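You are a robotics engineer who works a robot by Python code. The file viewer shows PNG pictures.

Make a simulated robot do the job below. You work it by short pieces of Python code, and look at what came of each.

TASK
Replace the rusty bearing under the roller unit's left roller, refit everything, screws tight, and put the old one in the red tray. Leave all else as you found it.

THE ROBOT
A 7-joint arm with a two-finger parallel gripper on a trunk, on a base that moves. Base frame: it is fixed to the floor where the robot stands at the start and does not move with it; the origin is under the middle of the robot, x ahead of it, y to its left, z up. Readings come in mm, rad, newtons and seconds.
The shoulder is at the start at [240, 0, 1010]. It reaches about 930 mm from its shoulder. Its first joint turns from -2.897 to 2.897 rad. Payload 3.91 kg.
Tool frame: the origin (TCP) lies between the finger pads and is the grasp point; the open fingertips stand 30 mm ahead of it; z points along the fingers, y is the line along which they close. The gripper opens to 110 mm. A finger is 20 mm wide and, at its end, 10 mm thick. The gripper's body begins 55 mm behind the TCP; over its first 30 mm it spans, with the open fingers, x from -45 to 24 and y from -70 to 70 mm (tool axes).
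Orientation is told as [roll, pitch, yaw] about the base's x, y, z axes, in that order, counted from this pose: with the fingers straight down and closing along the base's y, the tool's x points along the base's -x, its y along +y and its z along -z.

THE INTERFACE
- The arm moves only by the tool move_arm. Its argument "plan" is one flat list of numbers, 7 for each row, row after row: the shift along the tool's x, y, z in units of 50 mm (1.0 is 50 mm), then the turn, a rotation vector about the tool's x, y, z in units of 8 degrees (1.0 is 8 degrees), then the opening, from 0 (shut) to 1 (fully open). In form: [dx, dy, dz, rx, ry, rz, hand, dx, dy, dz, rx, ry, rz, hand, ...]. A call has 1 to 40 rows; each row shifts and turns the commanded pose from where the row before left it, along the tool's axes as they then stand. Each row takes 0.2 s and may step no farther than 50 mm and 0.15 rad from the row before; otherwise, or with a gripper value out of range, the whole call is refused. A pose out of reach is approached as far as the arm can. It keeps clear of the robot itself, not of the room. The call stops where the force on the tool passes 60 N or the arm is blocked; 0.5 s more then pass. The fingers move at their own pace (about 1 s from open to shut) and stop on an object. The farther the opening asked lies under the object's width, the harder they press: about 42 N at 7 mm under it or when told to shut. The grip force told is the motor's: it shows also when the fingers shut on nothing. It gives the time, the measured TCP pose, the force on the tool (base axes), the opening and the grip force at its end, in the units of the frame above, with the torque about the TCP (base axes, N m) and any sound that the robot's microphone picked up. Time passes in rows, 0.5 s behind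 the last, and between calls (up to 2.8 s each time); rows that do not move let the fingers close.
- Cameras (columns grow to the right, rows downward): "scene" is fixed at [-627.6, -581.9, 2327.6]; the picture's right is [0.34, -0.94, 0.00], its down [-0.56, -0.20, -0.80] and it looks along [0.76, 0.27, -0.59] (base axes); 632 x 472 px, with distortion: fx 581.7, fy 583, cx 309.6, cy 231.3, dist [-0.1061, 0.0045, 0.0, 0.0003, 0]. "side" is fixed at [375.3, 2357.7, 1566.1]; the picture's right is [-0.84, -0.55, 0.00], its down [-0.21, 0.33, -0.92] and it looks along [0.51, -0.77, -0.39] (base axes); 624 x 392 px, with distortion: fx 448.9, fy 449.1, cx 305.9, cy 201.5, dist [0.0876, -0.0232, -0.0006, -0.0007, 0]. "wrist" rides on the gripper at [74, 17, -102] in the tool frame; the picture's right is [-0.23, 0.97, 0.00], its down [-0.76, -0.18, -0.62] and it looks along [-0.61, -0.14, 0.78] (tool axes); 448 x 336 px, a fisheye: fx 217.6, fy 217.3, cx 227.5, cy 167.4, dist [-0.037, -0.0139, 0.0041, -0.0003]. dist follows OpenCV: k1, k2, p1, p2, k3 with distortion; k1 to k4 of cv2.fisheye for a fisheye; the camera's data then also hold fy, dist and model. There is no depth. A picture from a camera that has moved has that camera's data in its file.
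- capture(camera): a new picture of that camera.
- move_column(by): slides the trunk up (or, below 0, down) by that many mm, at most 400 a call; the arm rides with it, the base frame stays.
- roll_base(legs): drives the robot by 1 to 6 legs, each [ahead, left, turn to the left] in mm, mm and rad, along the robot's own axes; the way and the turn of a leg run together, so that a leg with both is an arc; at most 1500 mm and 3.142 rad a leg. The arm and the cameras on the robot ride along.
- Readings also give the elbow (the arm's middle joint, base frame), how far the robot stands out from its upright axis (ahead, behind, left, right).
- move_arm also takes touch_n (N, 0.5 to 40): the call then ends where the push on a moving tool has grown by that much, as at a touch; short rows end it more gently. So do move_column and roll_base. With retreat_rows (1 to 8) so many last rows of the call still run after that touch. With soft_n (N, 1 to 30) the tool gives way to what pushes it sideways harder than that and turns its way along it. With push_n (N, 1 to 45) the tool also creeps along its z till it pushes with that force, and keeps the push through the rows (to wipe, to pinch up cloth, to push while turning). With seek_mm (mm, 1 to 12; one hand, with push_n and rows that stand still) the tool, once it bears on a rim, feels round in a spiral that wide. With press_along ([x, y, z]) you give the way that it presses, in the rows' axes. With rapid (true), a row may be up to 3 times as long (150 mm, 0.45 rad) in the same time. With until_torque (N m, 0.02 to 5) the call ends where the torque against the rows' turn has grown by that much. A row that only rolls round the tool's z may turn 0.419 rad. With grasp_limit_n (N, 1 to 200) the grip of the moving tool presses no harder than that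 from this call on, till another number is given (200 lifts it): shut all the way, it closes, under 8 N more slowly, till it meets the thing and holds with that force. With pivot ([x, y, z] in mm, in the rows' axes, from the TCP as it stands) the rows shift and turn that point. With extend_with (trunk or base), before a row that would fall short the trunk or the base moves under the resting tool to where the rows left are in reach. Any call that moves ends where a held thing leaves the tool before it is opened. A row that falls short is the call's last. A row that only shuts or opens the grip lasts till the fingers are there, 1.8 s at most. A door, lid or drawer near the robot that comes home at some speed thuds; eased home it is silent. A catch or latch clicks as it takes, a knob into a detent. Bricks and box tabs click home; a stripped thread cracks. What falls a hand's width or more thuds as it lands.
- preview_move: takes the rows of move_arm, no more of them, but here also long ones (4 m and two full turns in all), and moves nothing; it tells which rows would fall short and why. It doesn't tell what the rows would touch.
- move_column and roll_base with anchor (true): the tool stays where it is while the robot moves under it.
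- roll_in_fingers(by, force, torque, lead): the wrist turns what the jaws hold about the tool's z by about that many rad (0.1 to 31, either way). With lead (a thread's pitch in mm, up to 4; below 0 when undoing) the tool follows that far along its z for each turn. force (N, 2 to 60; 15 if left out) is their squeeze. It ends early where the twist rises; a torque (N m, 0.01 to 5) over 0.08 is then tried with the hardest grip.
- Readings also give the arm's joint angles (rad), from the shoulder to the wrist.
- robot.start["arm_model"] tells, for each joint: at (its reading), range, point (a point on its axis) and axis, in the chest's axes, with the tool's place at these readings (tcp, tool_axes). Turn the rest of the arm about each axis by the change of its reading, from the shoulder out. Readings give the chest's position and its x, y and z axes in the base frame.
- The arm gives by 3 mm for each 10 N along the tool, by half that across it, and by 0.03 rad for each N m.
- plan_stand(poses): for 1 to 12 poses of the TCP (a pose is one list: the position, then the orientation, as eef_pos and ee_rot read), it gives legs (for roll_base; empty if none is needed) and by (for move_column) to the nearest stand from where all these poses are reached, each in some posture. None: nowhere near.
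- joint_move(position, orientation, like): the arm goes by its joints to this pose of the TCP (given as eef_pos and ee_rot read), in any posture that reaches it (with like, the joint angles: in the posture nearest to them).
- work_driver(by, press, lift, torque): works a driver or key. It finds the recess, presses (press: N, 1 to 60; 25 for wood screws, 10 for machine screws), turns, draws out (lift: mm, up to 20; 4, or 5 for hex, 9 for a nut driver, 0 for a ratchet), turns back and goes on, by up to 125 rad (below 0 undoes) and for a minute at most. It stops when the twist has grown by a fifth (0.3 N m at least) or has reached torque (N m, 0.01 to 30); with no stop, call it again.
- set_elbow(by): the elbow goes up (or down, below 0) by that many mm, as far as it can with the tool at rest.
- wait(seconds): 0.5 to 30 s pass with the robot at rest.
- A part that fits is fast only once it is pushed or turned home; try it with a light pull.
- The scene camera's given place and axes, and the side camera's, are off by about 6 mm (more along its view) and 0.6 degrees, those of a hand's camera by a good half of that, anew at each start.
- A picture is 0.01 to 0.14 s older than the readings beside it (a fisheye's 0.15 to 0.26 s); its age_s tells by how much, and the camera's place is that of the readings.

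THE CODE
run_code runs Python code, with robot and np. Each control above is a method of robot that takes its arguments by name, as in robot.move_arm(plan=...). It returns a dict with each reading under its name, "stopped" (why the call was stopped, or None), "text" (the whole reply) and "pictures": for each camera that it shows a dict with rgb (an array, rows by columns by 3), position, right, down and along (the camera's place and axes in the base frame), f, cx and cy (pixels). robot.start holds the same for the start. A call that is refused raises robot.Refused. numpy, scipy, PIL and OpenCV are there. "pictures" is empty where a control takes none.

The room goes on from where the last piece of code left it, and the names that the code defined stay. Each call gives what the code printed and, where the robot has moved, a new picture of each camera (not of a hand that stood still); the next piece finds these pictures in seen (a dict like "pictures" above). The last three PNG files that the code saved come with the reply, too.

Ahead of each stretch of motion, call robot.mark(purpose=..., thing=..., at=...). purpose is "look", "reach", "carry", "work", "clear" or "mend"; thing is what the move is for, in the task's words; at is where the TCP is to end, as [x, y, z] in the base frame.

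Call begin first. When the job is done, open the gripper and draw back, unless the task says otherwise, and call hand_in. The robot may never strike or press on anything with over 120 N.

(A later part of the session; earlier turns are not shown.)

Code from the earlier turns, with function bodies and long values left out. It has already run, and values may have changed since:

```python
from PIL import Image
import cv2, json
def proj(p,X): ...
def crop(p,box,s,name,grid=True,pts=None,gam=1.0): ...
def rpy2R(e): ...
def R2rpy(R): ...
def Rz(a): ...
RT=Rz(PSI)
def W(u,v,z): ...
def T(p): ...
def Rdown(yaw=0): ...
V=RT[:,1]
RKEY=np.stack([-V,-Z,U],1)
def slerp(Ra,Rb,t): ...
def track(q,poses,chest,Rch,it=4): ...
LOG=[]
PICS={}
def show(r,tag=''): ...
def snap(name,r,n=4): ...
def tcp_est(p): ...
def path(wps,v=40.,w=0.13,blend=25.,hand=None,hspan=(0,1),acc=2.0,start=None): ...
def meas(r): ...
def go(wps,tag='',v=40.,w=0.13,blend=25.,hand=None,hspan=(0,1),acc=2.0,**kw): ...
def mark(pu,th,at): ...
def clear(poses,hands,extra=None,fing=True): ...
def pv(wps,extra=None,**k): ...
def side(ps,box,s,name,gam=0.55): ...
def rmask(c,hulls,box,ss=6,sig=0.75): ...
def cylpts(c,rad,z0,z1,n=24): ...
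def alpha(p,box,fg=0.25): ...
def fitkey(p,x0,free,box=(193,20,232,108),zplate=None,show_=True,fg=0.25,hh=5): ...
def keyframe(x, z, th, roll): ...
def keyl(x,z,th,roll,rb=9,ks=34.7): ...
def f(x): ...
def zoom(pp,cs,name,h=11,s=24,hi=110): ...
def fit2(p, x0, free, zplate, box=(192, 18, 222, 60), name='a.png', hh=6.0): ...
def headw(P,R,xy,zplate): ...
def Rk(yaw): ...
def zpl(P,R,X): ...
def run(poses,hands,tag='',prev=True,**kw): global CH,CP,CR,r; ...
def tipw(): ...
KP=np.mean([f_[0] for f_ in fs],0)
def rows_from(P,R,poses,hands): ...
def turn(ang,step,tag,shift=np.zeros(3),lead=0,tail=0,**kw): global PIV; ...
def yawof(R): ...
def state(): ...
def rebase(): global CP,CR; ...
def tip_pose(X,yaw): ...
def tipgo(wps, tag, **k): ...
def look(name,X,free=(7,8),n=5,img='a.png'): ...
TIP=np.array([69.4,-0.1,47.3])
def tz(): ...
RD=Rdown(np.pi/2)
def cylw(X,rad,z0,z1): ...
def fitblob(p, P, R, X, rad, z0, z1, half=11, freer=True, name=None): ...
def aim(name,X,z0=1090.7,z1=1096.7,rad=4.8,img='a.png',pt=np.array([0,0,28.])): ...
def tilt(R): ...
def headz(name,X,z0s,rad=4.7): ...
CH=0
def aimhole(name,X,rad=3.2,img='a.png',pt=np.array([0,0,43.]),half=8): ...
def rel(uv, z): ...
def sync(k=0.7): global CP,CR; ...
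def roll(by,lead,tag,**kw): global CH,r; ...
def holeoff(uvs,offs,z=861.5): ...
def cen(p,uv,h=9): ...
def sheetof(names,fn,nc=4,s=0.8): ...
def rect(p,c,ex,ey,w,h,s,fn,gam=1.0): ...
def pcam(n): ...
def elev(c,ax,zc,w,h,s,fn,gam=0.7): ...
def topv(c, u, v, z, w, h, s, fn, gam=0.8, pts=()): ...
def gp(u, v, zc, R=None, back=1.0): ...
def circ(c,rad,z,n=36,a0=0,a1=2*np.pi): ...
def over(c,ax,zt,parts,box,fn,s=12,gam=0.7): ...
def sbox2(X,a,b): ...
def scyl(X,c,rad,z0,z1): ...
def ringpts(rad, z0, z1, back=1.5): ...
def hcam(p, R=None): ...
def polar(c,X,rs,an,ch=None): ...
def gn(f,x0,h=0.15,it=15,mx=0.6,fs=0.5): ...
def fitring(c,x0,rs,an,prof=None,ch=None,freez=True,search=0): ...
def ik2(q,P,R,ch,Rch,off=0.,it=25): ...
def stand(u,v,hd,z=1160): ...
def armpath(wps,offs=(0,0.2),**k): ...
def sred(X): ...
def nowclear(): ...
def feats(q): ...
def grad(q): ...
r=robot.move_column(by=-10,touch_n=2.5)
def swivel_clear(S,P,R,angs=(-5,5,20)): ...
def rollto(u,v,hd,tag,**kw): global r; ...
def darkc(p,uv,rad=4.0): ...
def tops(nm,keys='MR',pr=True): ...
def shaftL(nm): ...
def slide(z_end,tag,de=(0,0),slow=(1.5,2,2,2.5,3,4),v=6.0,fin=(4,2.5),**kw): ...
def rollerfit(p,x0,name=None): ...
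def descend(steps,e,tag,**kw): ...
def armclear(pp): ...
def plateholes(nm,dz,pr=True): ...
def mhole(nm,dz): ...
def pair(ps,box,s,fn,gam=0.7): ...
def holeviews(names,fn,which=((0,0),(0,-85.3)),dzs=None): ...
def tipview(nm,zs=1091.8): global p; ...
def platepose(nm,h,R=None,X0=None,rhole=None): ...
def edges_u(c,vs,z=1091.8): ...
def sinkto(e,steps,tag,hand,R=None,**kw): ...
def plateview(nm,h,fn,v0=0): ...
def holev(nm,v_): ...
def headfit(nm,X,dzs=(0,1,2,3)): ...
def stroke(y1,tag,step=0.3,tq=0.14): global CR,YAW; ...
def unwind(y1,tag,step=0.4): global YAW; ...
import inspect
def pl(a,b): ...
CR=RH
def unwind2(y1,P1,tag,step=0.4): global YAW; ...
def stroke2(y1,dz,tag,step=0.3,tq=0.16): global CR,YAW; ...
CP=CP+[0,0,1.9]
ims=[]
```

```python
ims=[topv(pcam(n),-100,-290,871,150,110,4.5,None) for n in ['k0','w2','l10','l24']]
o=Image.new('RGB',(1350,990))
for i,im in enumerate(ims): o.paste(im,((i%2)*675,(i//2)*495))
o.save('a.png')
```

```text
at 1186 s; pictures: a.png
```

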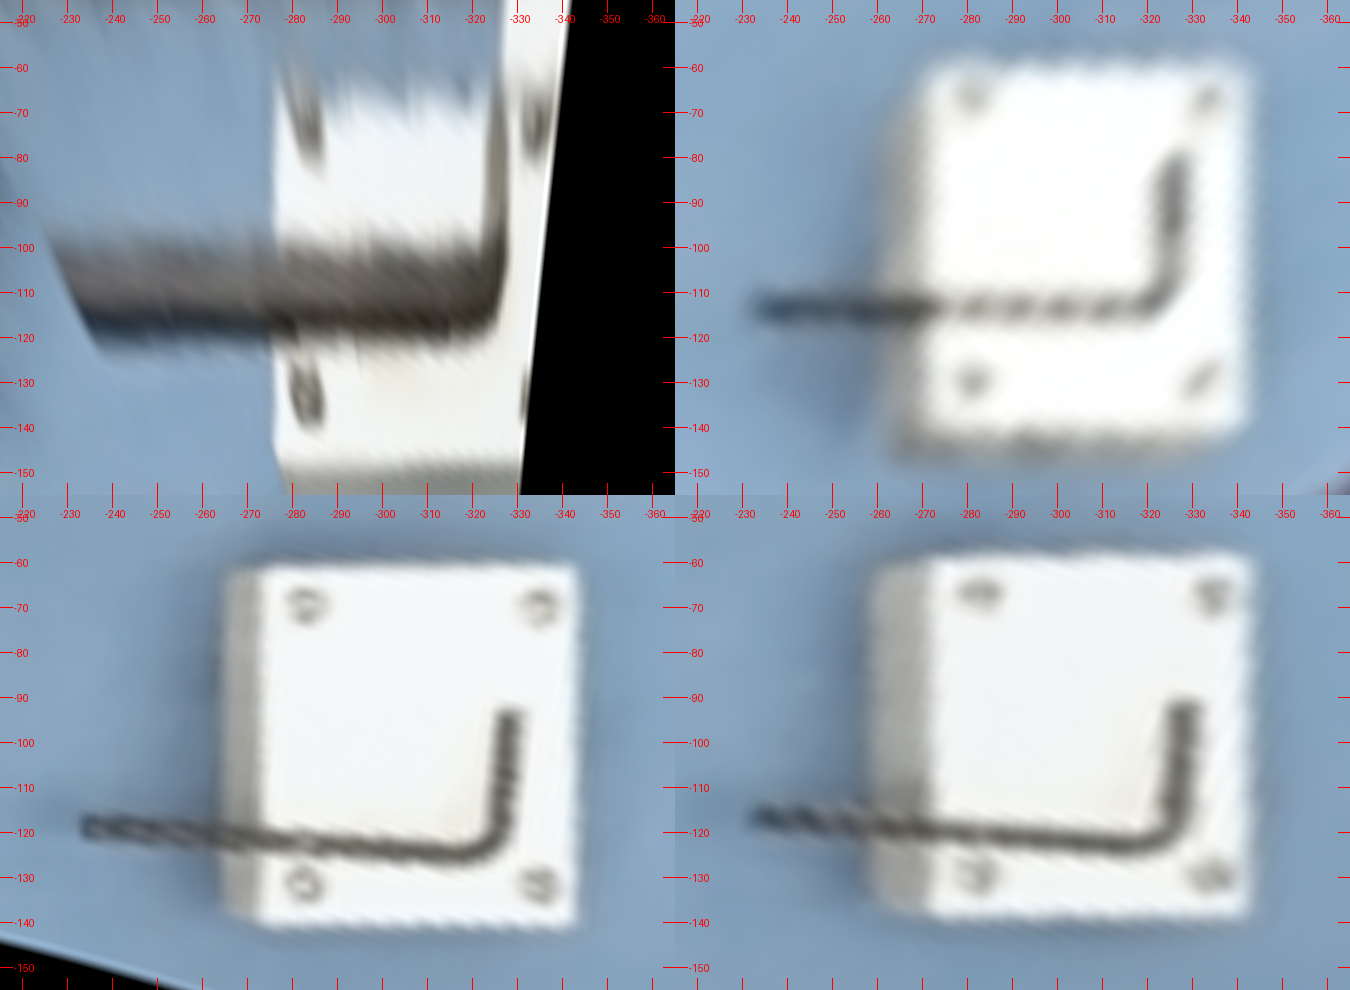

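```python
RG=Rz(-0.07)@RKEY
corner=W(-124.2,-326.2,871.3);PG=corner-RG@np.array([67.5,0,16.]);PG[2]=872.2;print(T(PG))
def sim(d,wps,**k):
    q=np.array(d['joint angles']);ch=np.array(d['chest position']);Rch=np.array(d['chest axes']).T
    ps,hs=path(wps,start=(np.array(d['eef_pos']),rpy2R(d['ee_rot']),10),**k)
    o=track(q,ps,ch,Rch);Q=np.array([x[0] for x in o])
    print('n',len(ps),'end',Q[-1].round(2),T(o[-1][2]).round(),'min|q6|',np.abs(Q[:,5]).min().round(2),'max step',np.abs(np.diff(Q,axis=0)).max(0).round(2),'err',round(max(x[1] for x in o),1))
    return o,ps,hs
# check against the earlier return path
RKs=rpy2R(LOG[65][1]['ee_rot'])
_=sim(LOG[64][1],[(W(-45,-130,1190),Rdown(1.9)),(W(-75,-245,1135),RD),(W(-125,-256,975),slerp(RD,RKs,0.5)),(W(-136,-257,930),slerp(RD,RKs,0.9)),(W(-136,-257,886),RKs)],v=24,w=0.09,acc=4)
print(LOG[65][1]['joint angles'])
pre=PG-RG[:,2]*27+[0,0,1]
for nm,wps in dict(
 A=[(W(-60,-130,1180),Rdown(1.2)),(W(-90,-245,1100),RD),(W(-150,-256,975),slerp(RD,RG,0.5)),(pre+[0,0,45],slerp(RD,RG,0.92)),(pre,RG)],
 B=[(W(-60,-130,1180),Rdown(1.2)),(W(-70,-240,1100),RD),(W(-60,-255,975),Rz(0.3)@slerp(RD,RG,0.5)),(W(-150,-256,940),Rz(0.3)@slerp(RD,RG,0.9)),(pre+[0,0,30],RG),(pre,RG)],
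 C=[(W(-60,-130,1180),Rdown(1.2)),(W(-70,-240,1130),Rz(0.4)@slerp(RD,RG,0.3)),(W(-120,-255,1040),Rz(0.5)@slerp(RD,RG,0.8)),(W(-165,-256,950),Rz(0.2)@RG),(pre+[0,0,30],RG),(pre,RG)],
 ).items():
    print(nm);o,ps,hs=sim(r,wps,v=30,w=0.12,acc=4);print('  ',clear(ps,hs))
```

```text
[-135.44 -257.75  872.2 ]
n 38 end [ 2.01  0.79 -2.16  2.18  0.2  -0.08 -1.14] [-703. -266.  884.] min|q6| 0.08 max step [0.07 0.07 0.07 0.1  0.13 0.13 0.03] err 0.0
[1.993, 0.812, -2.157, 2.185, -0.066, -0.086, -0.86]
A
n 31 end [ 2.23  0.74 -2.31  2.18 -0.06 -0.06 -0.99] [-727. -210.  886.] min|q6| 0.06 max step [0.11 0.1  0.1  0.13 0.18 0.16 0.16] err 0.0
   {'table': (3.2, 30), 'block': (5.1, 30), 'M': (52.0, 2), 'R': (60.2, 7), 'L': (51.1, 0), 'top': (44.7, 0)}
B
n 33 end [ 2.28  0.7  -2.32  2.18  0.65 -0.08 -1.73] [-726. -195.  877.] min|q6| 0.08 max step [0.15 0.15 0.12 0.08 0.15 0.17 0.16] err 0.0
   {'table': (3.2, 32), 'block': (5.1, 32), 'M': (52.0, 2), 'R': (60.3, 7), 'L': (51.1, 0), 'top': (44.7, 0)}
C
n 33 end [ 2.31  0.68 -2.33  2.18  0.85 -0.09 -1.95] [-725. -188.  874.] min|q6| 0.09 max step [0.19 0.13 0.21 0.07 0.25 0.2  0.15] err 0.1
   {'table': (3.2, 32), 'block': (5.1, 32), 'M': (52.0, 2), 'R': (60.2, 7), 'L': (51.1, 0), 'top': (44.7, 0)}
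at 1186 s; pictures: none, as the robot has not moved
```

```python
ch=np.array(r['chest position']);Rch=np.array(r['chest axes']).T
def fake(q,P,R): return {'joint angles':q,'chest position':ch,'chest axes':Rch.T,'eef_pos':P,'ee_rot':R2rpy(R)}
wA=[(W(-60,-130,1180),Rdown(1.2)),(W(-90,-245,1100),RD),(W(-150,-256,975),slerp(RD,RG,0.5)),(pre+[0,0,45],slerp(RD,RG,0.92)),(pre,RG)]
o,ps,hs=sim(r,wA,v=30,w=0.12,acc=4);qpre=o[-1][0]
o2,_,_=sim(fake(qpre,pre,RG),[(PG,RG)],v=6,acc=2);qg=o2[-1][0]
RL=Rdown(1.9);tgR=W(-13.3,-93,1108)-RL@np.array([67.5,0,51])
print(T(tgR))
for nm,wps in dict(
  a=[(PG+[0,0,35],RG),(W(-125,-256,975),slerp(RG,RD,0.5)),(W(-75,-245,1135),RD),(W(-45,-130,1195),Rdown(1.8)),(tgR+[0,0,25],RL),(tgR,RL)],
  b=[(PG+[0,0,35],RG),(W(-110,-256,940),slerp(RG,RD,0.15)),(W(-50,-255,990),slerp(RG,RD,0.45)),(W(-25,-235,1170),RD),(W(-30,-130,1195),Rdown(1.8)),(tgR+[0,0,25],RL),(tgR,RL)]).items():
    print(nm);o3,ps3,hs3=sim(fake(qg,PG,RG),wps,v=26,w=0.09,acc=4);print(clear(ps3,[4]*len(ps3),keyl(67.5,16,0,0)[::8]))
    print(np.array([x[0] for x in o3])[::3].round(2))
```

```text
n 31 end [ 2.23  0.74 -2.31  2.18 -0.06 -0.06 -0.99] [-727. -210.  886.] min|q6| 0.06 max step [0.11 0.1  0.1  0.13 0.18 0.16 0.16] err 0.0
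n 7 end [ 2.13  0.69 -2.24  2.13 -0.09 -0.09 -0.96] [-701. -219.  876.] min|q6| 0.06 max step [0.02 0.01 0.01 0.01 0.01 0.01 0.01] err 0.0
[ -35.12  -29.12 1159.  ]
a
n 32 end [ 0.48  1.9  -1.39  1.57  1.9  -1.74 -1.05] [-293. -272. 1290.] min|q6| 0.1 max step [0.09 0.09 0.07 0.11 0.15 0.13 0.04] err 0.0
{'table': (7.2, 1), 'block': (3.2, 0), 'M': (42.8, 31), 'R': (21.5, 31), 'top': (16.5, 31)}
[[ 2.12  0.69 -2.23  2.13 -0.09 -0.1  -0.95]
 [ 1.98  0.82 -2.11  2.26 -0.01 -0.32 -0.88]
 [ 1.73  1.07 -1.92  2.36  0.28 -0.66 -0.82]
 [ 1.55  1.31 -1.74  2.36  0.66 -0.89 -0.8 ]
 [ 1.38  1.51 -1.57  2.27  1.09 -1.08 -0.85]
 [ 1.21  1.66 -1.42  2.07  1.48 -1.33 -0.96]
 [ 1.02  1.78 -1.37  1.79  1.75 -1.6  -1.06]
 [ 0.84  1.89 -1.37  1.61  1.9  -1.75 -1.12]
 [ 0.69  1.94 -1.35  1.54  1.94 -1.79 -1.15]
 [ 0.54  1.94 -1.36  1.53  1.94 -1.78 -1.09]
 [ 0.48  1.9  -1.39  1.56  1.91 -1.75 -1.05]]
b
n 31 end [ 0.48  1.9  -1.39  1.57  1.9  -1.74 -1.05] [-293. -272. 1290.] min|q6| 0.1 max step [0.12 0.08 0.09 0.11 0.14 0.14 0.04] err 0.0
{'table': (5.2, 3), 'block': (3.2, 0), 'M': (42.8, 30), 'R': (21.5, 30), 'top': (16.5, 30)}
[[ 2.12  0.69 -2.23  2.13 -0.09 -0.1  -0.95]
 [ 1.95  0.8  -2.09  2.25 -0.01 -0.32 -0.88]
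 [ 1.61  1.04 -1.82  2.3   0.3  -0.7  -0.83]
 [ 1.35  1.27 -1.62  2.21  0.7  -0.95 -0.82]
 [ 1.18  1.48 -1.47  2.07  1.13 -1.16 -0.9 ]
 [ 1.03  1.65 -1.36  1.86  1.48 -1.41 -1.  ]
 [ 0.86  1.8  -1.35  1.57  1.73 -1.67 -1.11]
 [ 0.71  1.91 -1.38  1.43  1.89 -1.79 -1.18]
 [ 0.61  1.94 -1.36  1.48  1.93 -1.8  -1.16]
 [ 0.49  1.93 -1.37  1.53  1.93 -1.78 -1.08]
 [ 0.48  1.9  -1.39  1.57  1.9  -1.74 -1.05]]
at 1186 s; pictures: none, as the robot has not moved
```

```python
sync(0.8)
pre=PG-RG[:,2]*30+[0,0,1.5]
wA=[(W(-60,-130,1180),Rdown(1.2)),(W(-90,-245,1100),RD),(W(-145,-256,975),slerp(RD,RG,0.5)),(pre+[0,0,45],slerp(RD,RG,0.94)),(pre,RG)]
print(pv(wA,v=28,w=0.11,acc=4,hand=12))
mark('reach','hex key',PG)
go(wA,'r0',v=28,w=0.11,acc=4,hand=12)
p=snap('r0',r,6)
side([PICS['k1'],PICS['p2'],p],(195,20,265,150),6,'a.png')
```

```text
('every row is in reach', 33, {'table': (2.7, 32), 'block': (5.3, 32), 'M': (51.7, 2), 'R': (60.0, 8), 'L': (50.6, 0), 'top': (44.6, 0)})
r0 t 1194.7 stop None | T [-165.7 -258.6  872. ] F [ 0.6 -0.8 -0.7] tq [-0.02  0.03 -0.01] w 12.8 ff 0.1
   q [2.014, 0.935, -2.295, 2.176, -1.304, -0.255, 0.394] elbow [-725. -283.  939.] chest z 1169.5 {}
   >> ["joints allow a turn about the tool's z of: [0.0, -3.84]"]
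   meas-cmd [-0.4 -2.9 -1.7] [-1.8 -3.6 -1.7] [-1.7  3.9 -2.8]
at 1195 s; pictures: scene, wrist, side, a.png
```

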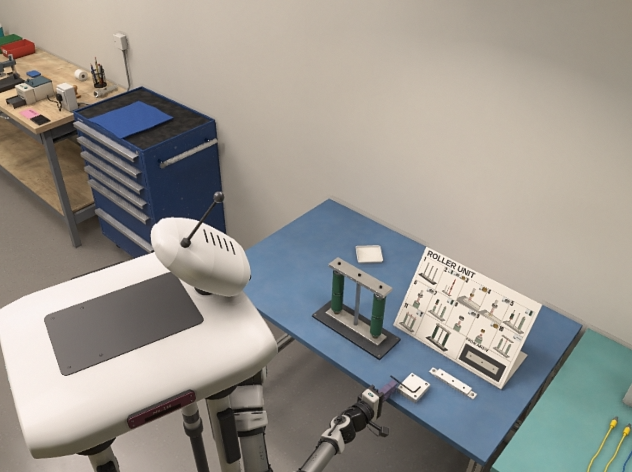

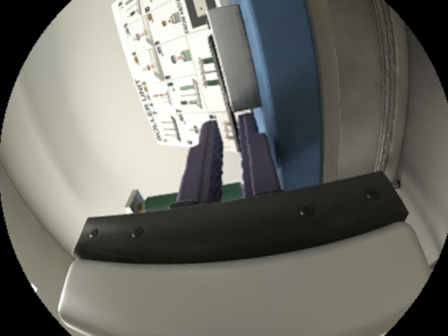

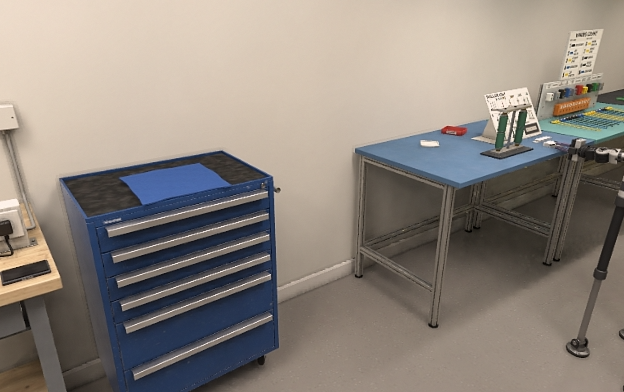

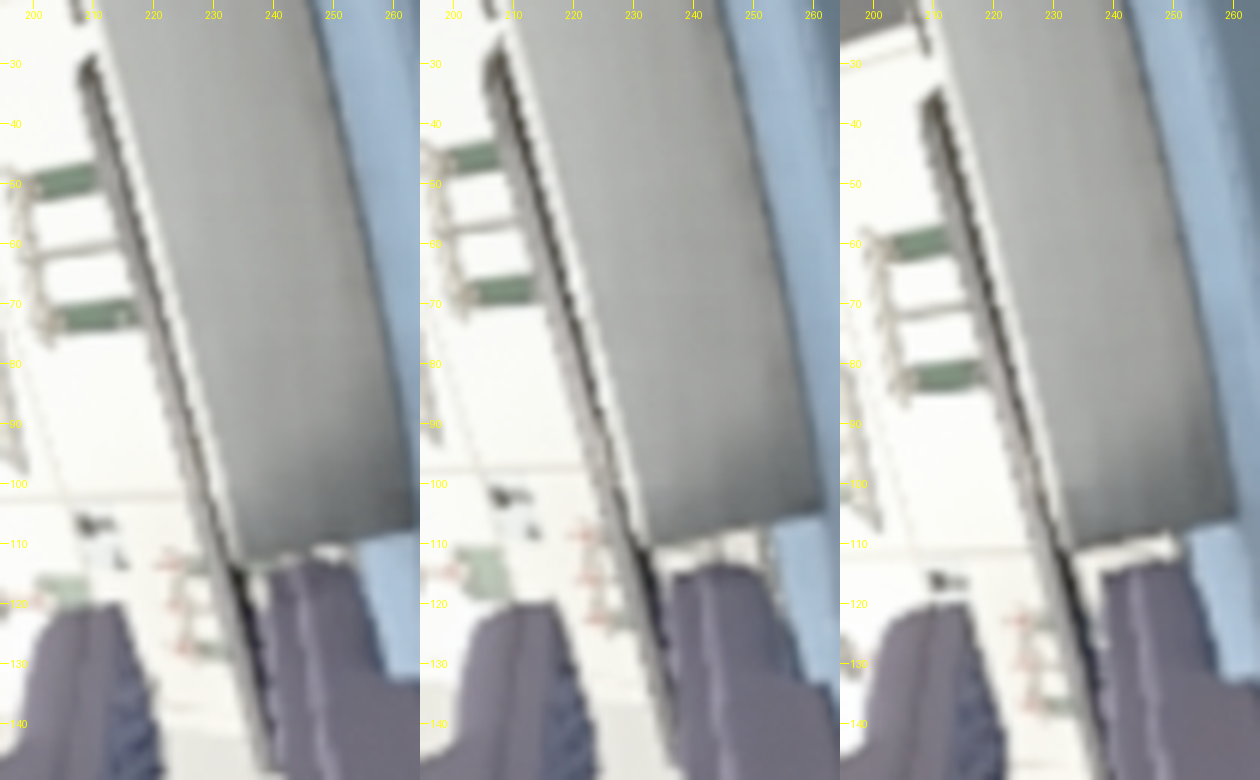

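```python
sync(0.85)
P=tcp_est(p);c_=pcam('r0')
kw_=corner+keyl(0,0,0,0)[::14]@RG.T
print(T(P),T(CP))
crop(p,(195,20,265,150),8,'a.png',gam=0.7,pts=proj(c_,kw_))
g=p['rgb'].astype(float).mean(2)
for row in (116,120,125,130,135):
    print(row,g[row,226:242].round().astype(int))
uv=proj(c_,corner+keyl(0,0,0,0)@RG.T)
for row in (116,120,125,130,135): print(row,uv[np.argmin(abs(uv[:,1]-row))].round(1))
print(proj(c_,corner+keyl(0,0,0,0)[100]@RG.T+[0,0,1])-uv[100])
```

```text
[-166.5  -259.79  872.23] [-166.31 -258.42  872.27]
116 [235 210 171 135 115  68  22  19  77 163 220 205 112  49  41  43]
120 [229 233 209 165 132 104  67  24  25  80 142 178 135  86  57  53]
125 [165 172 175 166 145 131 110  78  37  19  52 100 113  91  63  57]
130 [175 169 176 194 196 169 141 122  92  52  21  31  71  82  74  66]
135 [173 161 179 205 215 216 191 142 116  84  47  30  65  91  94  73]
116 [230.2 115.9]
120 [231.2 120. ]
125 [232.5 125.1]
130 [233.8 130.1]
135 [235. 135.]
[[-1.29  0.26]]
at 1195 s; pictures: a.png
```

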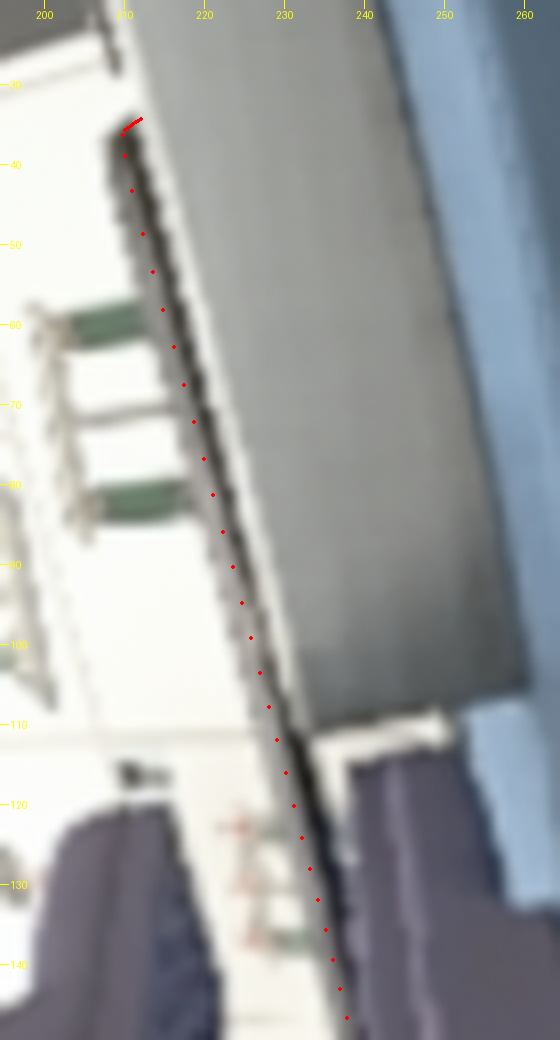

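```python
PG2=PG.copy();PG2[2]=871.1
ps,hs=path([(CP+(PG2-CP)*0.3+[0,0,-0.5]+V*1.0,RG),(PG2,RG)],v=5,acc=1.5,hand=9.8,hspan=(0,0.3))
run(ps,hs,'r1',touch_n=3.5)
p=snap('r1',r,6);crop(p,(195,10,265,150),6,'a.png',gam=0.7,pts=proj(pcam('r1'),kw_+[0,0,-0.8]))
print((p['Rt'].T@(corner+[0,0,-0.8]-tcp_est(p))).round(1))
```

```text
r1 t 1195.8 stop stopped in row 3: the force on the tool changed by as much as was asked; the commanded pose now lies on the row's line, as far along as the tool got | T [-164.8 -259.8  873.6] F [-0.5 -0.5  0.2] tq [ 0.03  0.03 -0.03] w 10.0 ff 0.1
   q [2.0, 0.937, -2.29, 2.175, -1.29, -0.262, 0.386] elbow [-721. -283.  940.] chest z 1169.5 {}
   >> ["joints allow a turn about the tool's z of: [0.0, -3.84]", "stopped in row 3: the force on the tool changed by as much as was asked; the commanded pose now lies on the row's line, as far along as the tool got"]
   meas-cmd [ 0.1 -1.6  1.5] [0.2 0.  0.8] [-0.5  0.1  3.2]
[63.6  3.1 45. ]
at 1196 s; pictures: scene, wrist, side, a.png
```

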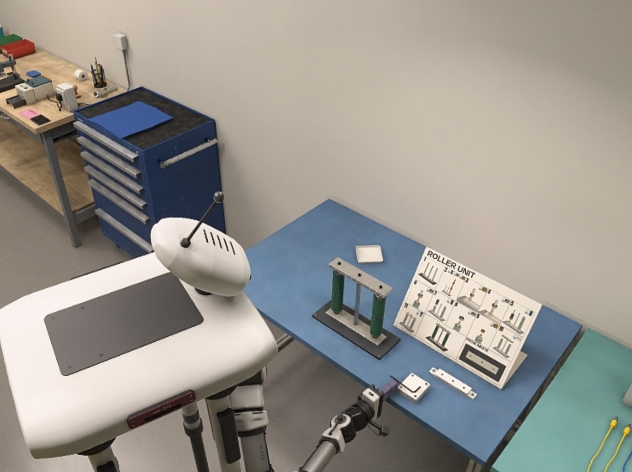

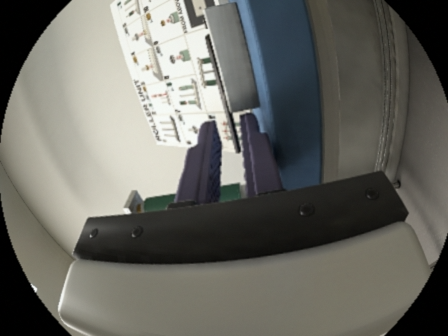

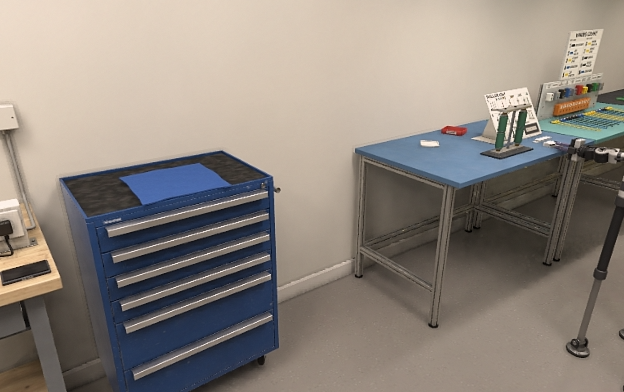

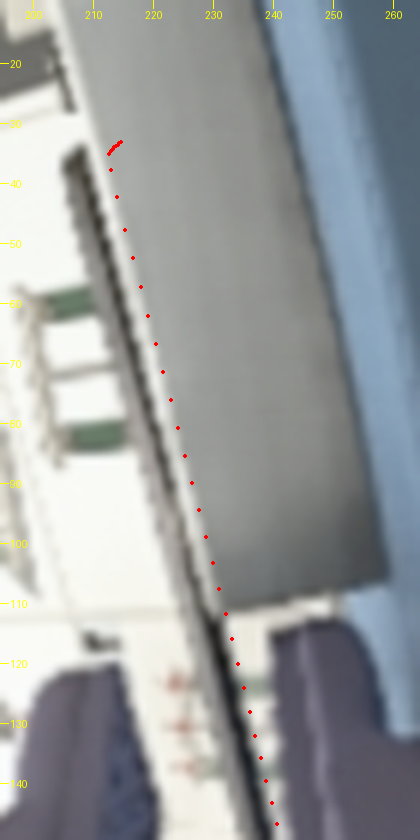

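```python
print(r['text'])
r=robot.wait(seconds=0.5);show(r,'r1w');print(r.get('mean force'))
p=snap('r1w',r,6);print(p.get('age_s'))
side([PICS['r0'],PICS['r1'],p],(195,20,265,150),6,'a.png')
```

```text
t: 1195.8
eef_pos: [531.1, -427.9, 873.6]
ee_rot: [-1.568, 0.002, 1.125]
force: [-0.7, -0.3, 0.2]
wrist_torque: [0.04, 0.02, -0.03]
width: 10.0
finger_force: 0.1
joint angles: [2.0, 0.937, -2.29, 2.175, -1.29, -0.262, 0.386]
elbow: [5.0, -244.9, 939.8]
joints allow a turn about the tool's z of: [0.0, -3.84]
trunk travel left (down, up): [-685.0, -3.0]
robot x, y, heading: [50.7, 55.4, -0.671]
stands out: [707.0, 340.0, 340.0, 341.0]
chest position: [159.4, -34.5, 1169.5]
chest axes: [[0.7821, -0.6231, 0.0], [0.6231, 0.7821, 0.0], [0.0, 0.0, 1.0]]
stopped in row 3: the force on the tool changed by as much as was asked; the commanded pose now lies on the row's line, as far along as the tool got
r1w t 1196.3 stop None | T [-164.8 -259.9  873.7] F [0.1 0.2 0.9] tq [ 0.01 -0.02 -0.02] w 10.0 ff 0.0
   q [2.0, 0.935, -2.29, 2.175, -1.29, -0.262, 0.386] elbow [-721. -283.  940.] chest z 1169.5 {}
[-0.18, 0.06, 0.16]
0.238
at 1196 s; pictures: scene, wrist, side, a.png
```

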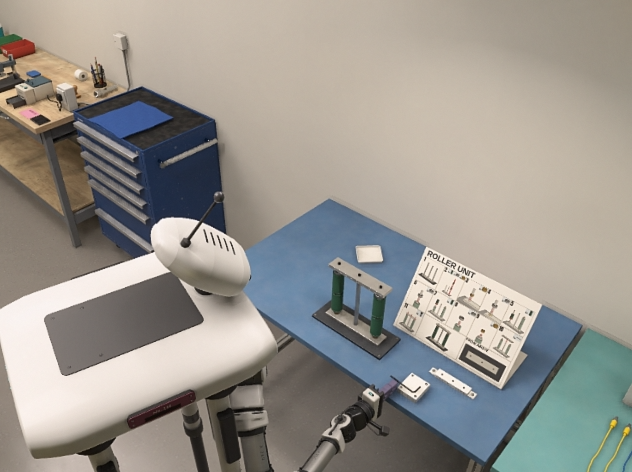

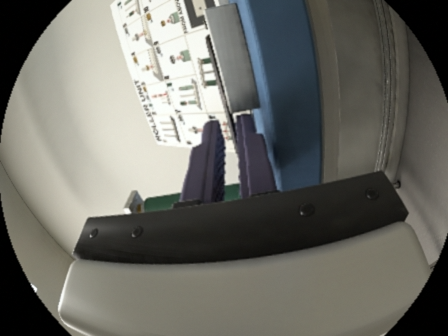

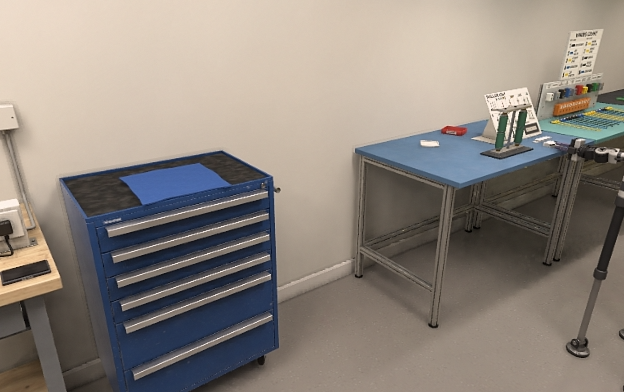

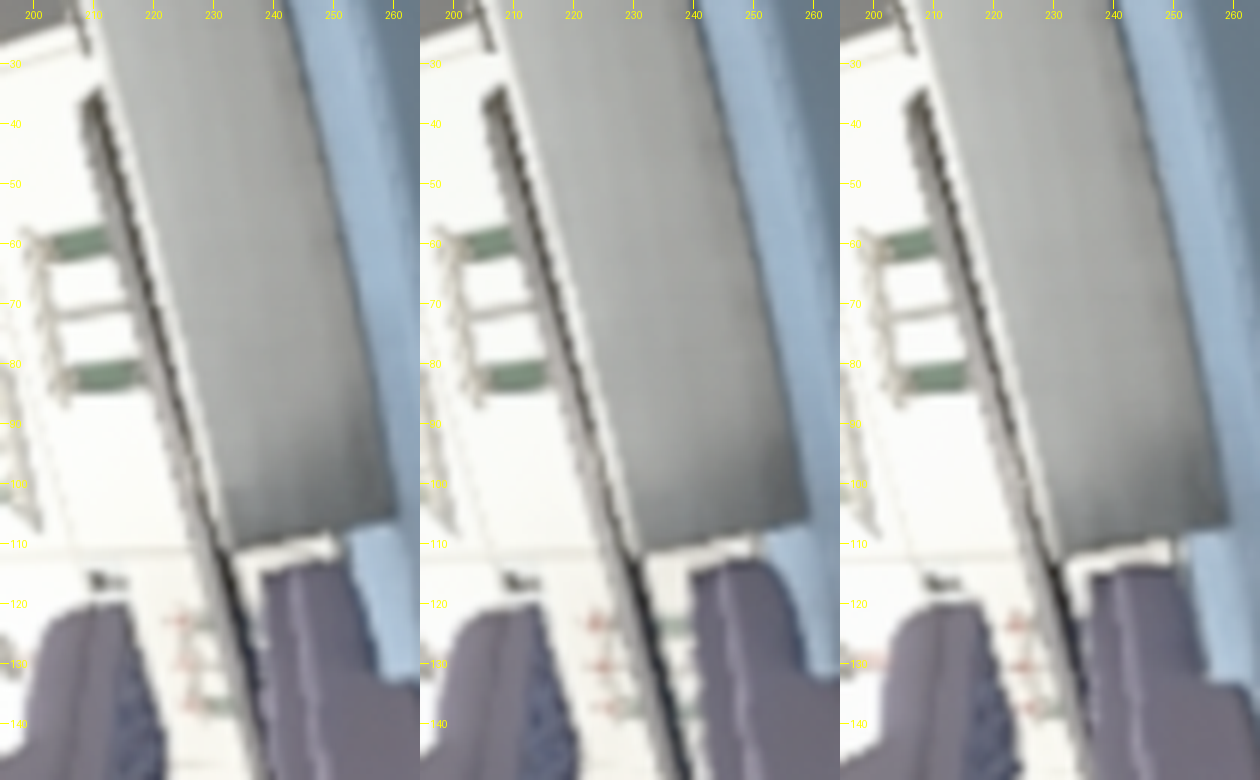

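```python
tgp=CP+RT@np.array([29.3,1.4,0.3])
ps,hs=path([(tgp,RG)],v=5,acc=1.5)
hs=[hs_last]*len(ps) if False else [CH]*len(ps);print(CH)
run(ps,hs,'r2',touch_n=3.5)
p=snap('r2',r,6);side([PICS['k2'],PICS['b3'],PICS['p1'],p],(195,10,255,150),5,'a.png')
```

```text
9.8
r2 t 1198.4 stop None | T [-134.2 -255.   873.9] F [0.  0.  0.1] tq [-0.03  0.03  0.02] w 10.0 ff 0.2
   q [1.871, 0.929, -2.232, 2.131, -1.175, -0.323, 0.307] elbow [-692. -303.  935.] chest z 1169.5 {}
   >> ["joints allow a turn about the tool's z of: [0.349, -3.84]"]
   meas-cmd [1.4 1.8 1.5] [-0.2  1.   1. ] [-1.8  2.9  1.2]
at 1198 s; pictures: scene, wrist, side, a.png
```

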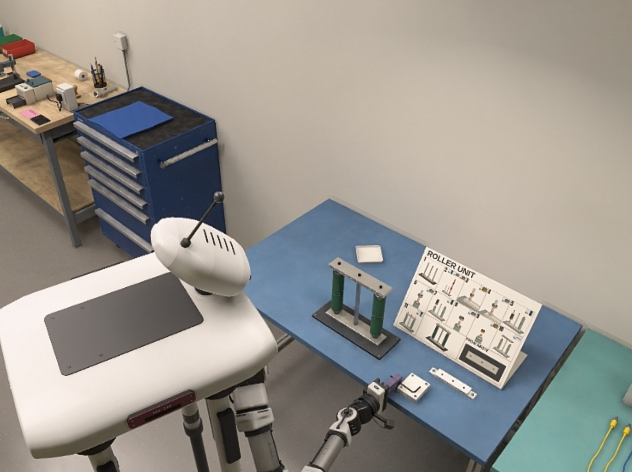

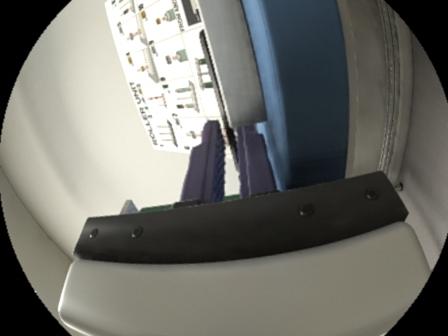

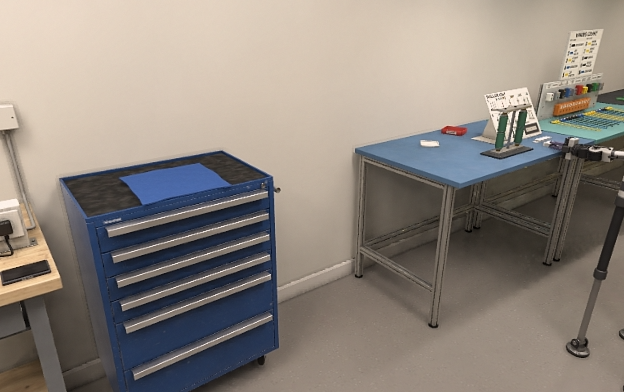

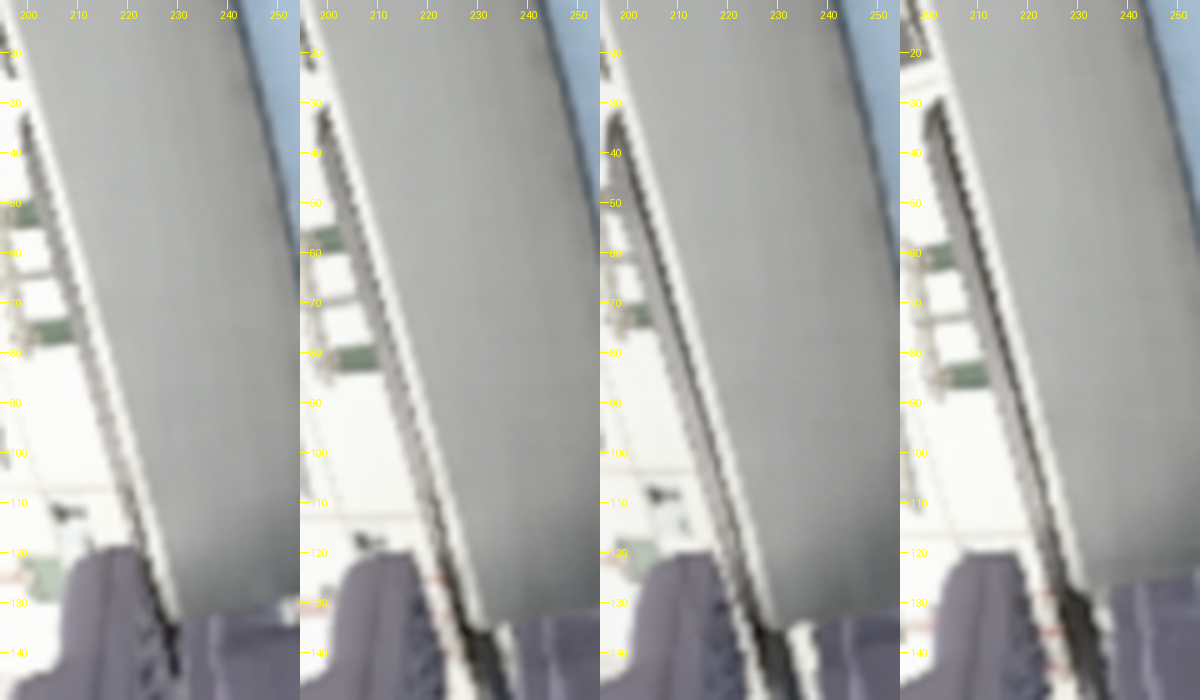

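```python
P1=CP+RT@np.array([0,-1.4,-0.9])
run([(P1,RG),(P1,RG)],[CH,CH],'r3a') if False else None
run([(CP+(P1-CP)*0.6,RG),(P1,RG),(P1,RG),(P1,RG)],[CH,CH,5,0],'r3',grasp_limit_n=200)
p=snap('r3',r,6);side([PICS['k2'],PICS['b3'],PICS['r2'],p],(195,10,255,150),5,'a.png')
KEYSET2=(CP.copy(),CR.copy(),meas(r))
```

```text
r3 t 1200.1 stop None | T [-132.7 -257.5  872.8] F [ 0.1 -0.2  0.2] tq [0.02 0.03 0.03] w 3.8 ff 42.0
   q [1.881, 0.911, -2.227, 2.121, -1.204, -0.302, 0.326] elbow [-690. -299.  934.] chest z 1169.5 {}
   meanF [ 0.18 -0.13 -0.02]
   >> ["joints allow a turn about the tool's z of: [0.349, -3.84]"]
   meas-cmd [2.9 0.7 1.3] [1.4 1.5 1.3] [-0.2 -2.2  2.2]
at 1200 s; pictures: scene, wrist, side, a.png
```

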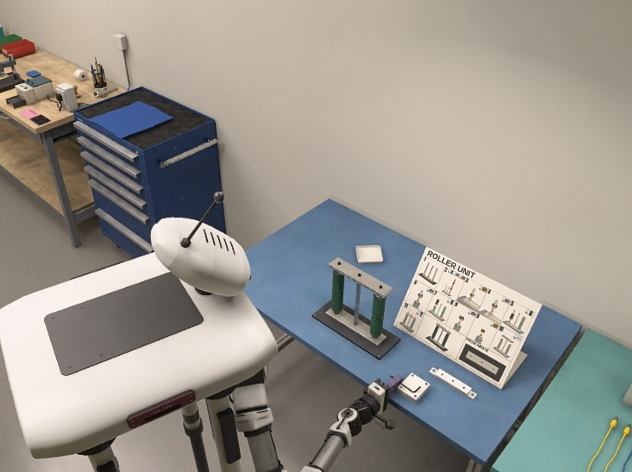

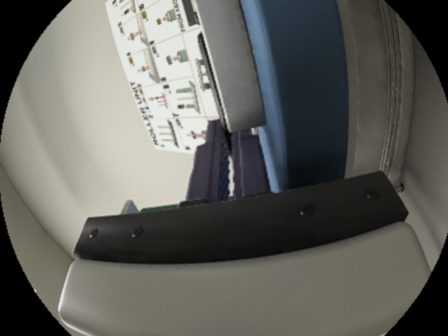

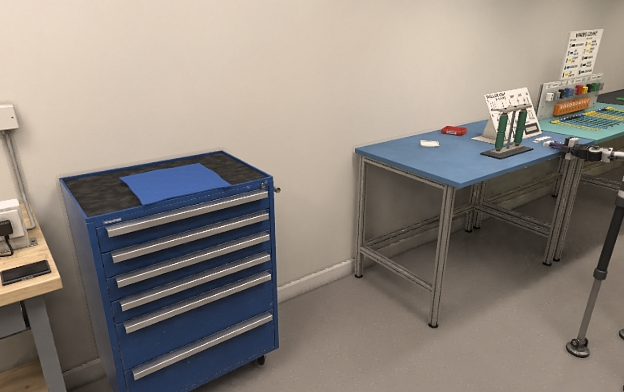

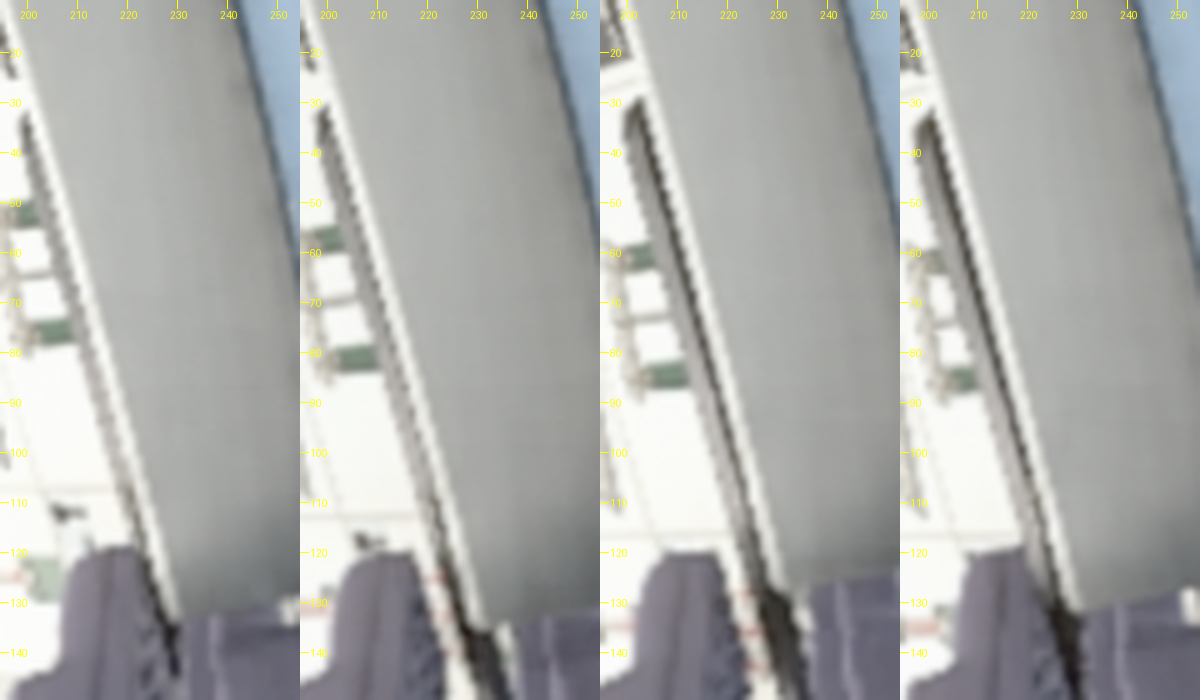

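```python
sync(0.7);CR=RG
TIP=np.array([68.,0,49.5])
XR=W(-13.3,-93.3,1097.3);XM=W(-13.0,-8.0,1097.3);XL=W(-12.8,77.1,1097.3)
Y0=2.6;RL=Rdown(Y0);tgR=XR+[0,0,9]-RL@TIP
wps=[(CP+[0,0,35],RG),(W(-125,-256,975),slerp(RG,RD,0.5)),(W(-85,-245,1135),RD),(W(-70,-140,1195),Rdown(2.15)),(tgR+[0,0,25],RL),(tgR,RL)]
print(T(tgR),pv(wps,keyl(68,14.5,0,0)[::8],v=24,w=0.085,acc=4))
mark('carry','hex key',tgR)
go(wps,'r4',v=24,w=0.085,acc=4)
sync(0.7);CR=RL
p=snap('r4',r,6);crop(p,(185,10,245,125),8,'a.png',gam=0.6)
```

```text
[ -71.57  -58.25 1155.8 ] ('every row is in reach', 36, {'table': (5.8, 0), 'block': (3.4, 0), 'M': (69.1, 35), 'R': (19.8, 35), 'top': (14.8, 35)})
r4 t 1209.2 stop None | T [ -77.8  -57.2 1153.6] F [0.1 0.  0. ] tq [ 0.01 -0.01 -0.01] w 3.8 ff 41.5
   q [0.637, 1.89, -1.337, 1.759, 1.913, -1.714, -1.71] elbow [-328. -313. 1287.] chest z 1169.4 {}
   >> ["joints allow a turn about the tool's z of: [4.712, -1.222]"]
   meas-cmd [-6.3  1.1 -2.2] [-5.3  1.  -1.8] [ -1.4 -23.7   1.1]
at 1209 s; pictures: scene, wrist, side, a.png
```

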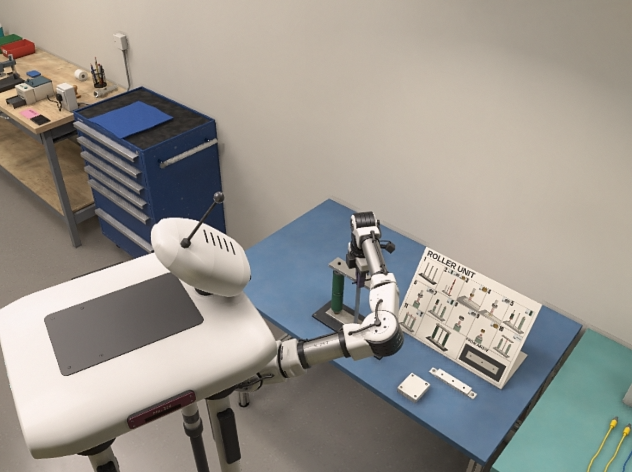

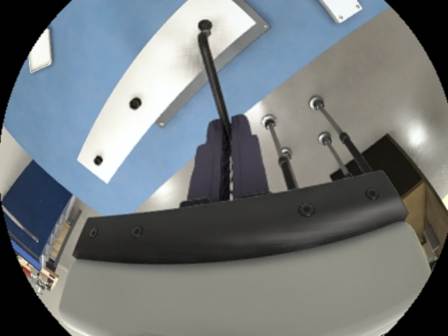

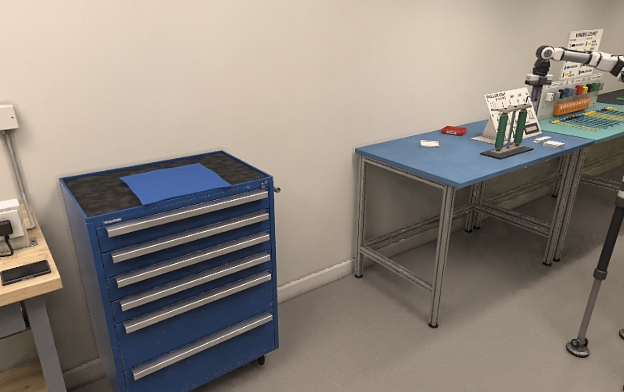

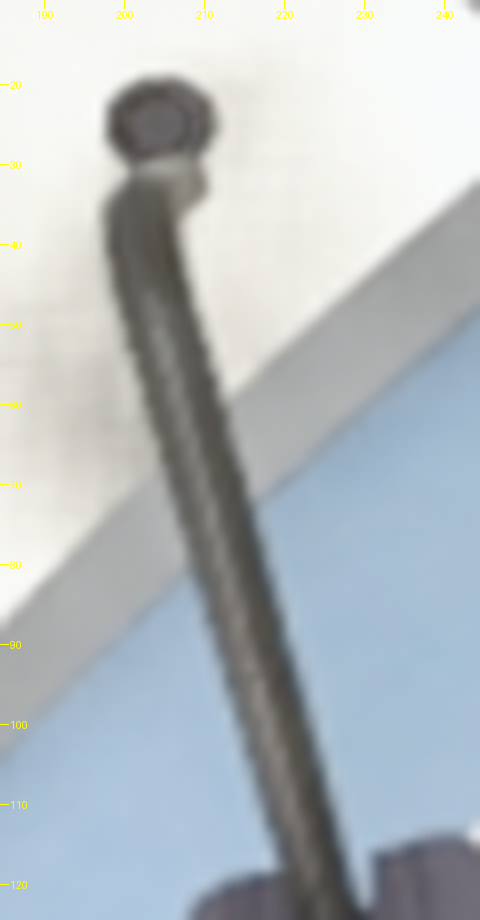

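```python
print(KP)
rebase()
zp=(CR.T@(np.array([XR[0],XR[1],1091.8])-CP))[2];hc=CR.T@(np.array([XR[0],XR[1],1094.5])-CP);print(zp,hc)
x=KP.copy();x[0]=67;x[1]=14.5;x[2]=0;x[7:9]=hc[:2];x[9]=4.6
o=fit2(p,x,[0,2,3,4,7,8,9,10],zp,box=(190,14,222,66),hh=5.5);print(o[0].round(3),o[1],o[2].round(2))
```

```text
[68.3  14.   -0.03 -0.1   0.02  4.87  8.6  65.37  0.32  4.75  0.  ]
63.560543810029266 [72.2  -1.35 60.86]
[68.48 14.5   0.06  0.4   0.02  4.87  8.6  72.23 -0.99  4.79  0.01] 120313 [66.28  0.03 49.13]
at 1209 s; pictures: a.png
```

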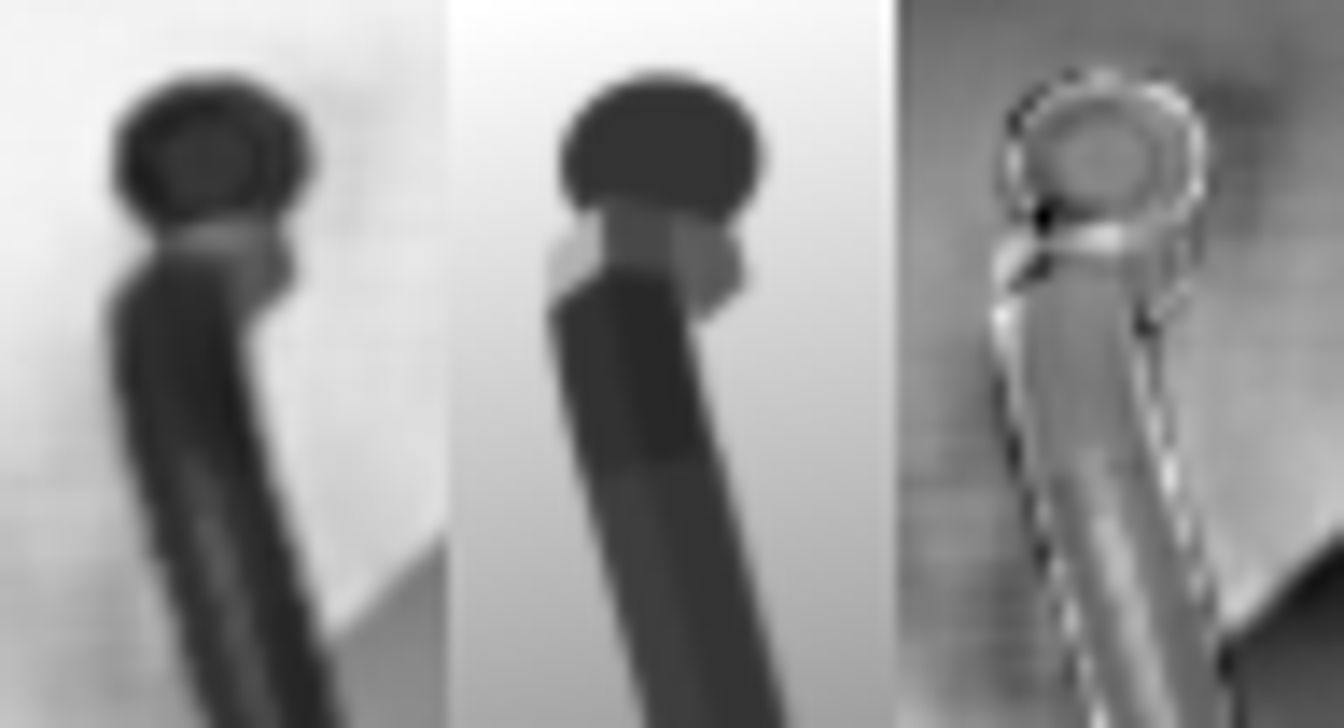

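```python
res=[]
for th in (-0.02,0.0,0.02,0.04,0.06,0.08):
    x=KP.copy();x[0]=67.5;x[1]=13.8+68*th;x[2]=th;x[7:9]=[72.2,-1.0];x[9]=4.7;x[4]=0.0;x[3]=0
    o=fit2(p,x,[0,3,4,7,8,9,10],zp,box=(190,14,218,54),hh=5.5,name=None);print(th,o[0].round(3),o[1],o[2].round(2));res.append(o)
b=min(res,key=lambda o:o[1]);o=fit2(p,b[0],[0,2,3,4,7,8,9,10],zp,box=(190,14,218,54),hh=5.5);print(o)
side([PICS['c1'],PICS['c2'],PICS['m0'],PICS['l0'],p],(190,14,222,60),8,'b.png')
```

```text
-0.02 [67.5  12.44 -0.02  0.66  0.04  4.87  8.6  72.2  -0.99  4.79 -0.01] 62071 [68.19  1.   47.13]
0.0 [67.43 13.8   0.    0.44  0.04  4.87  8.6  72.21 -0.99  4.78 -0.  ] 56719 [67.43  0.58 48.5 ]
0.02 [67.53 15.16  0.02  0.17  0.02  4.87  8.6  72.22 -1.    4.77 -0.  ] 52614 [66.83  0.18 49.85]
0.04 [67.78 16.52  0.04  0.05  0.03  4.87  8.6  72.21 -1.    4.78  0.  ] 49808 [66.39 -0.07 51.19]
0.06 [68.35 17.88  0.06  0.01  0.04  4.87  8.6  72.2  -0.99  4.79  0.01] 49106 [66.27 -0.19 52.52]
0.08 [68.5  19.24  0.08  0.05  0.07  4.87  8.6  72.19 -1.    4.8   0.01] 52874 [65.73 -0.34 53.83]
(array([68.39, 17.88,  0.06,  0.01,  0.04,  4.87,  8.6 , 72.21, -1.  ,  4.79,  0.01]), 49069, array([66.24, -0.19, 52.51]))
at 1209 s; pictures: a.png, b.png
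```

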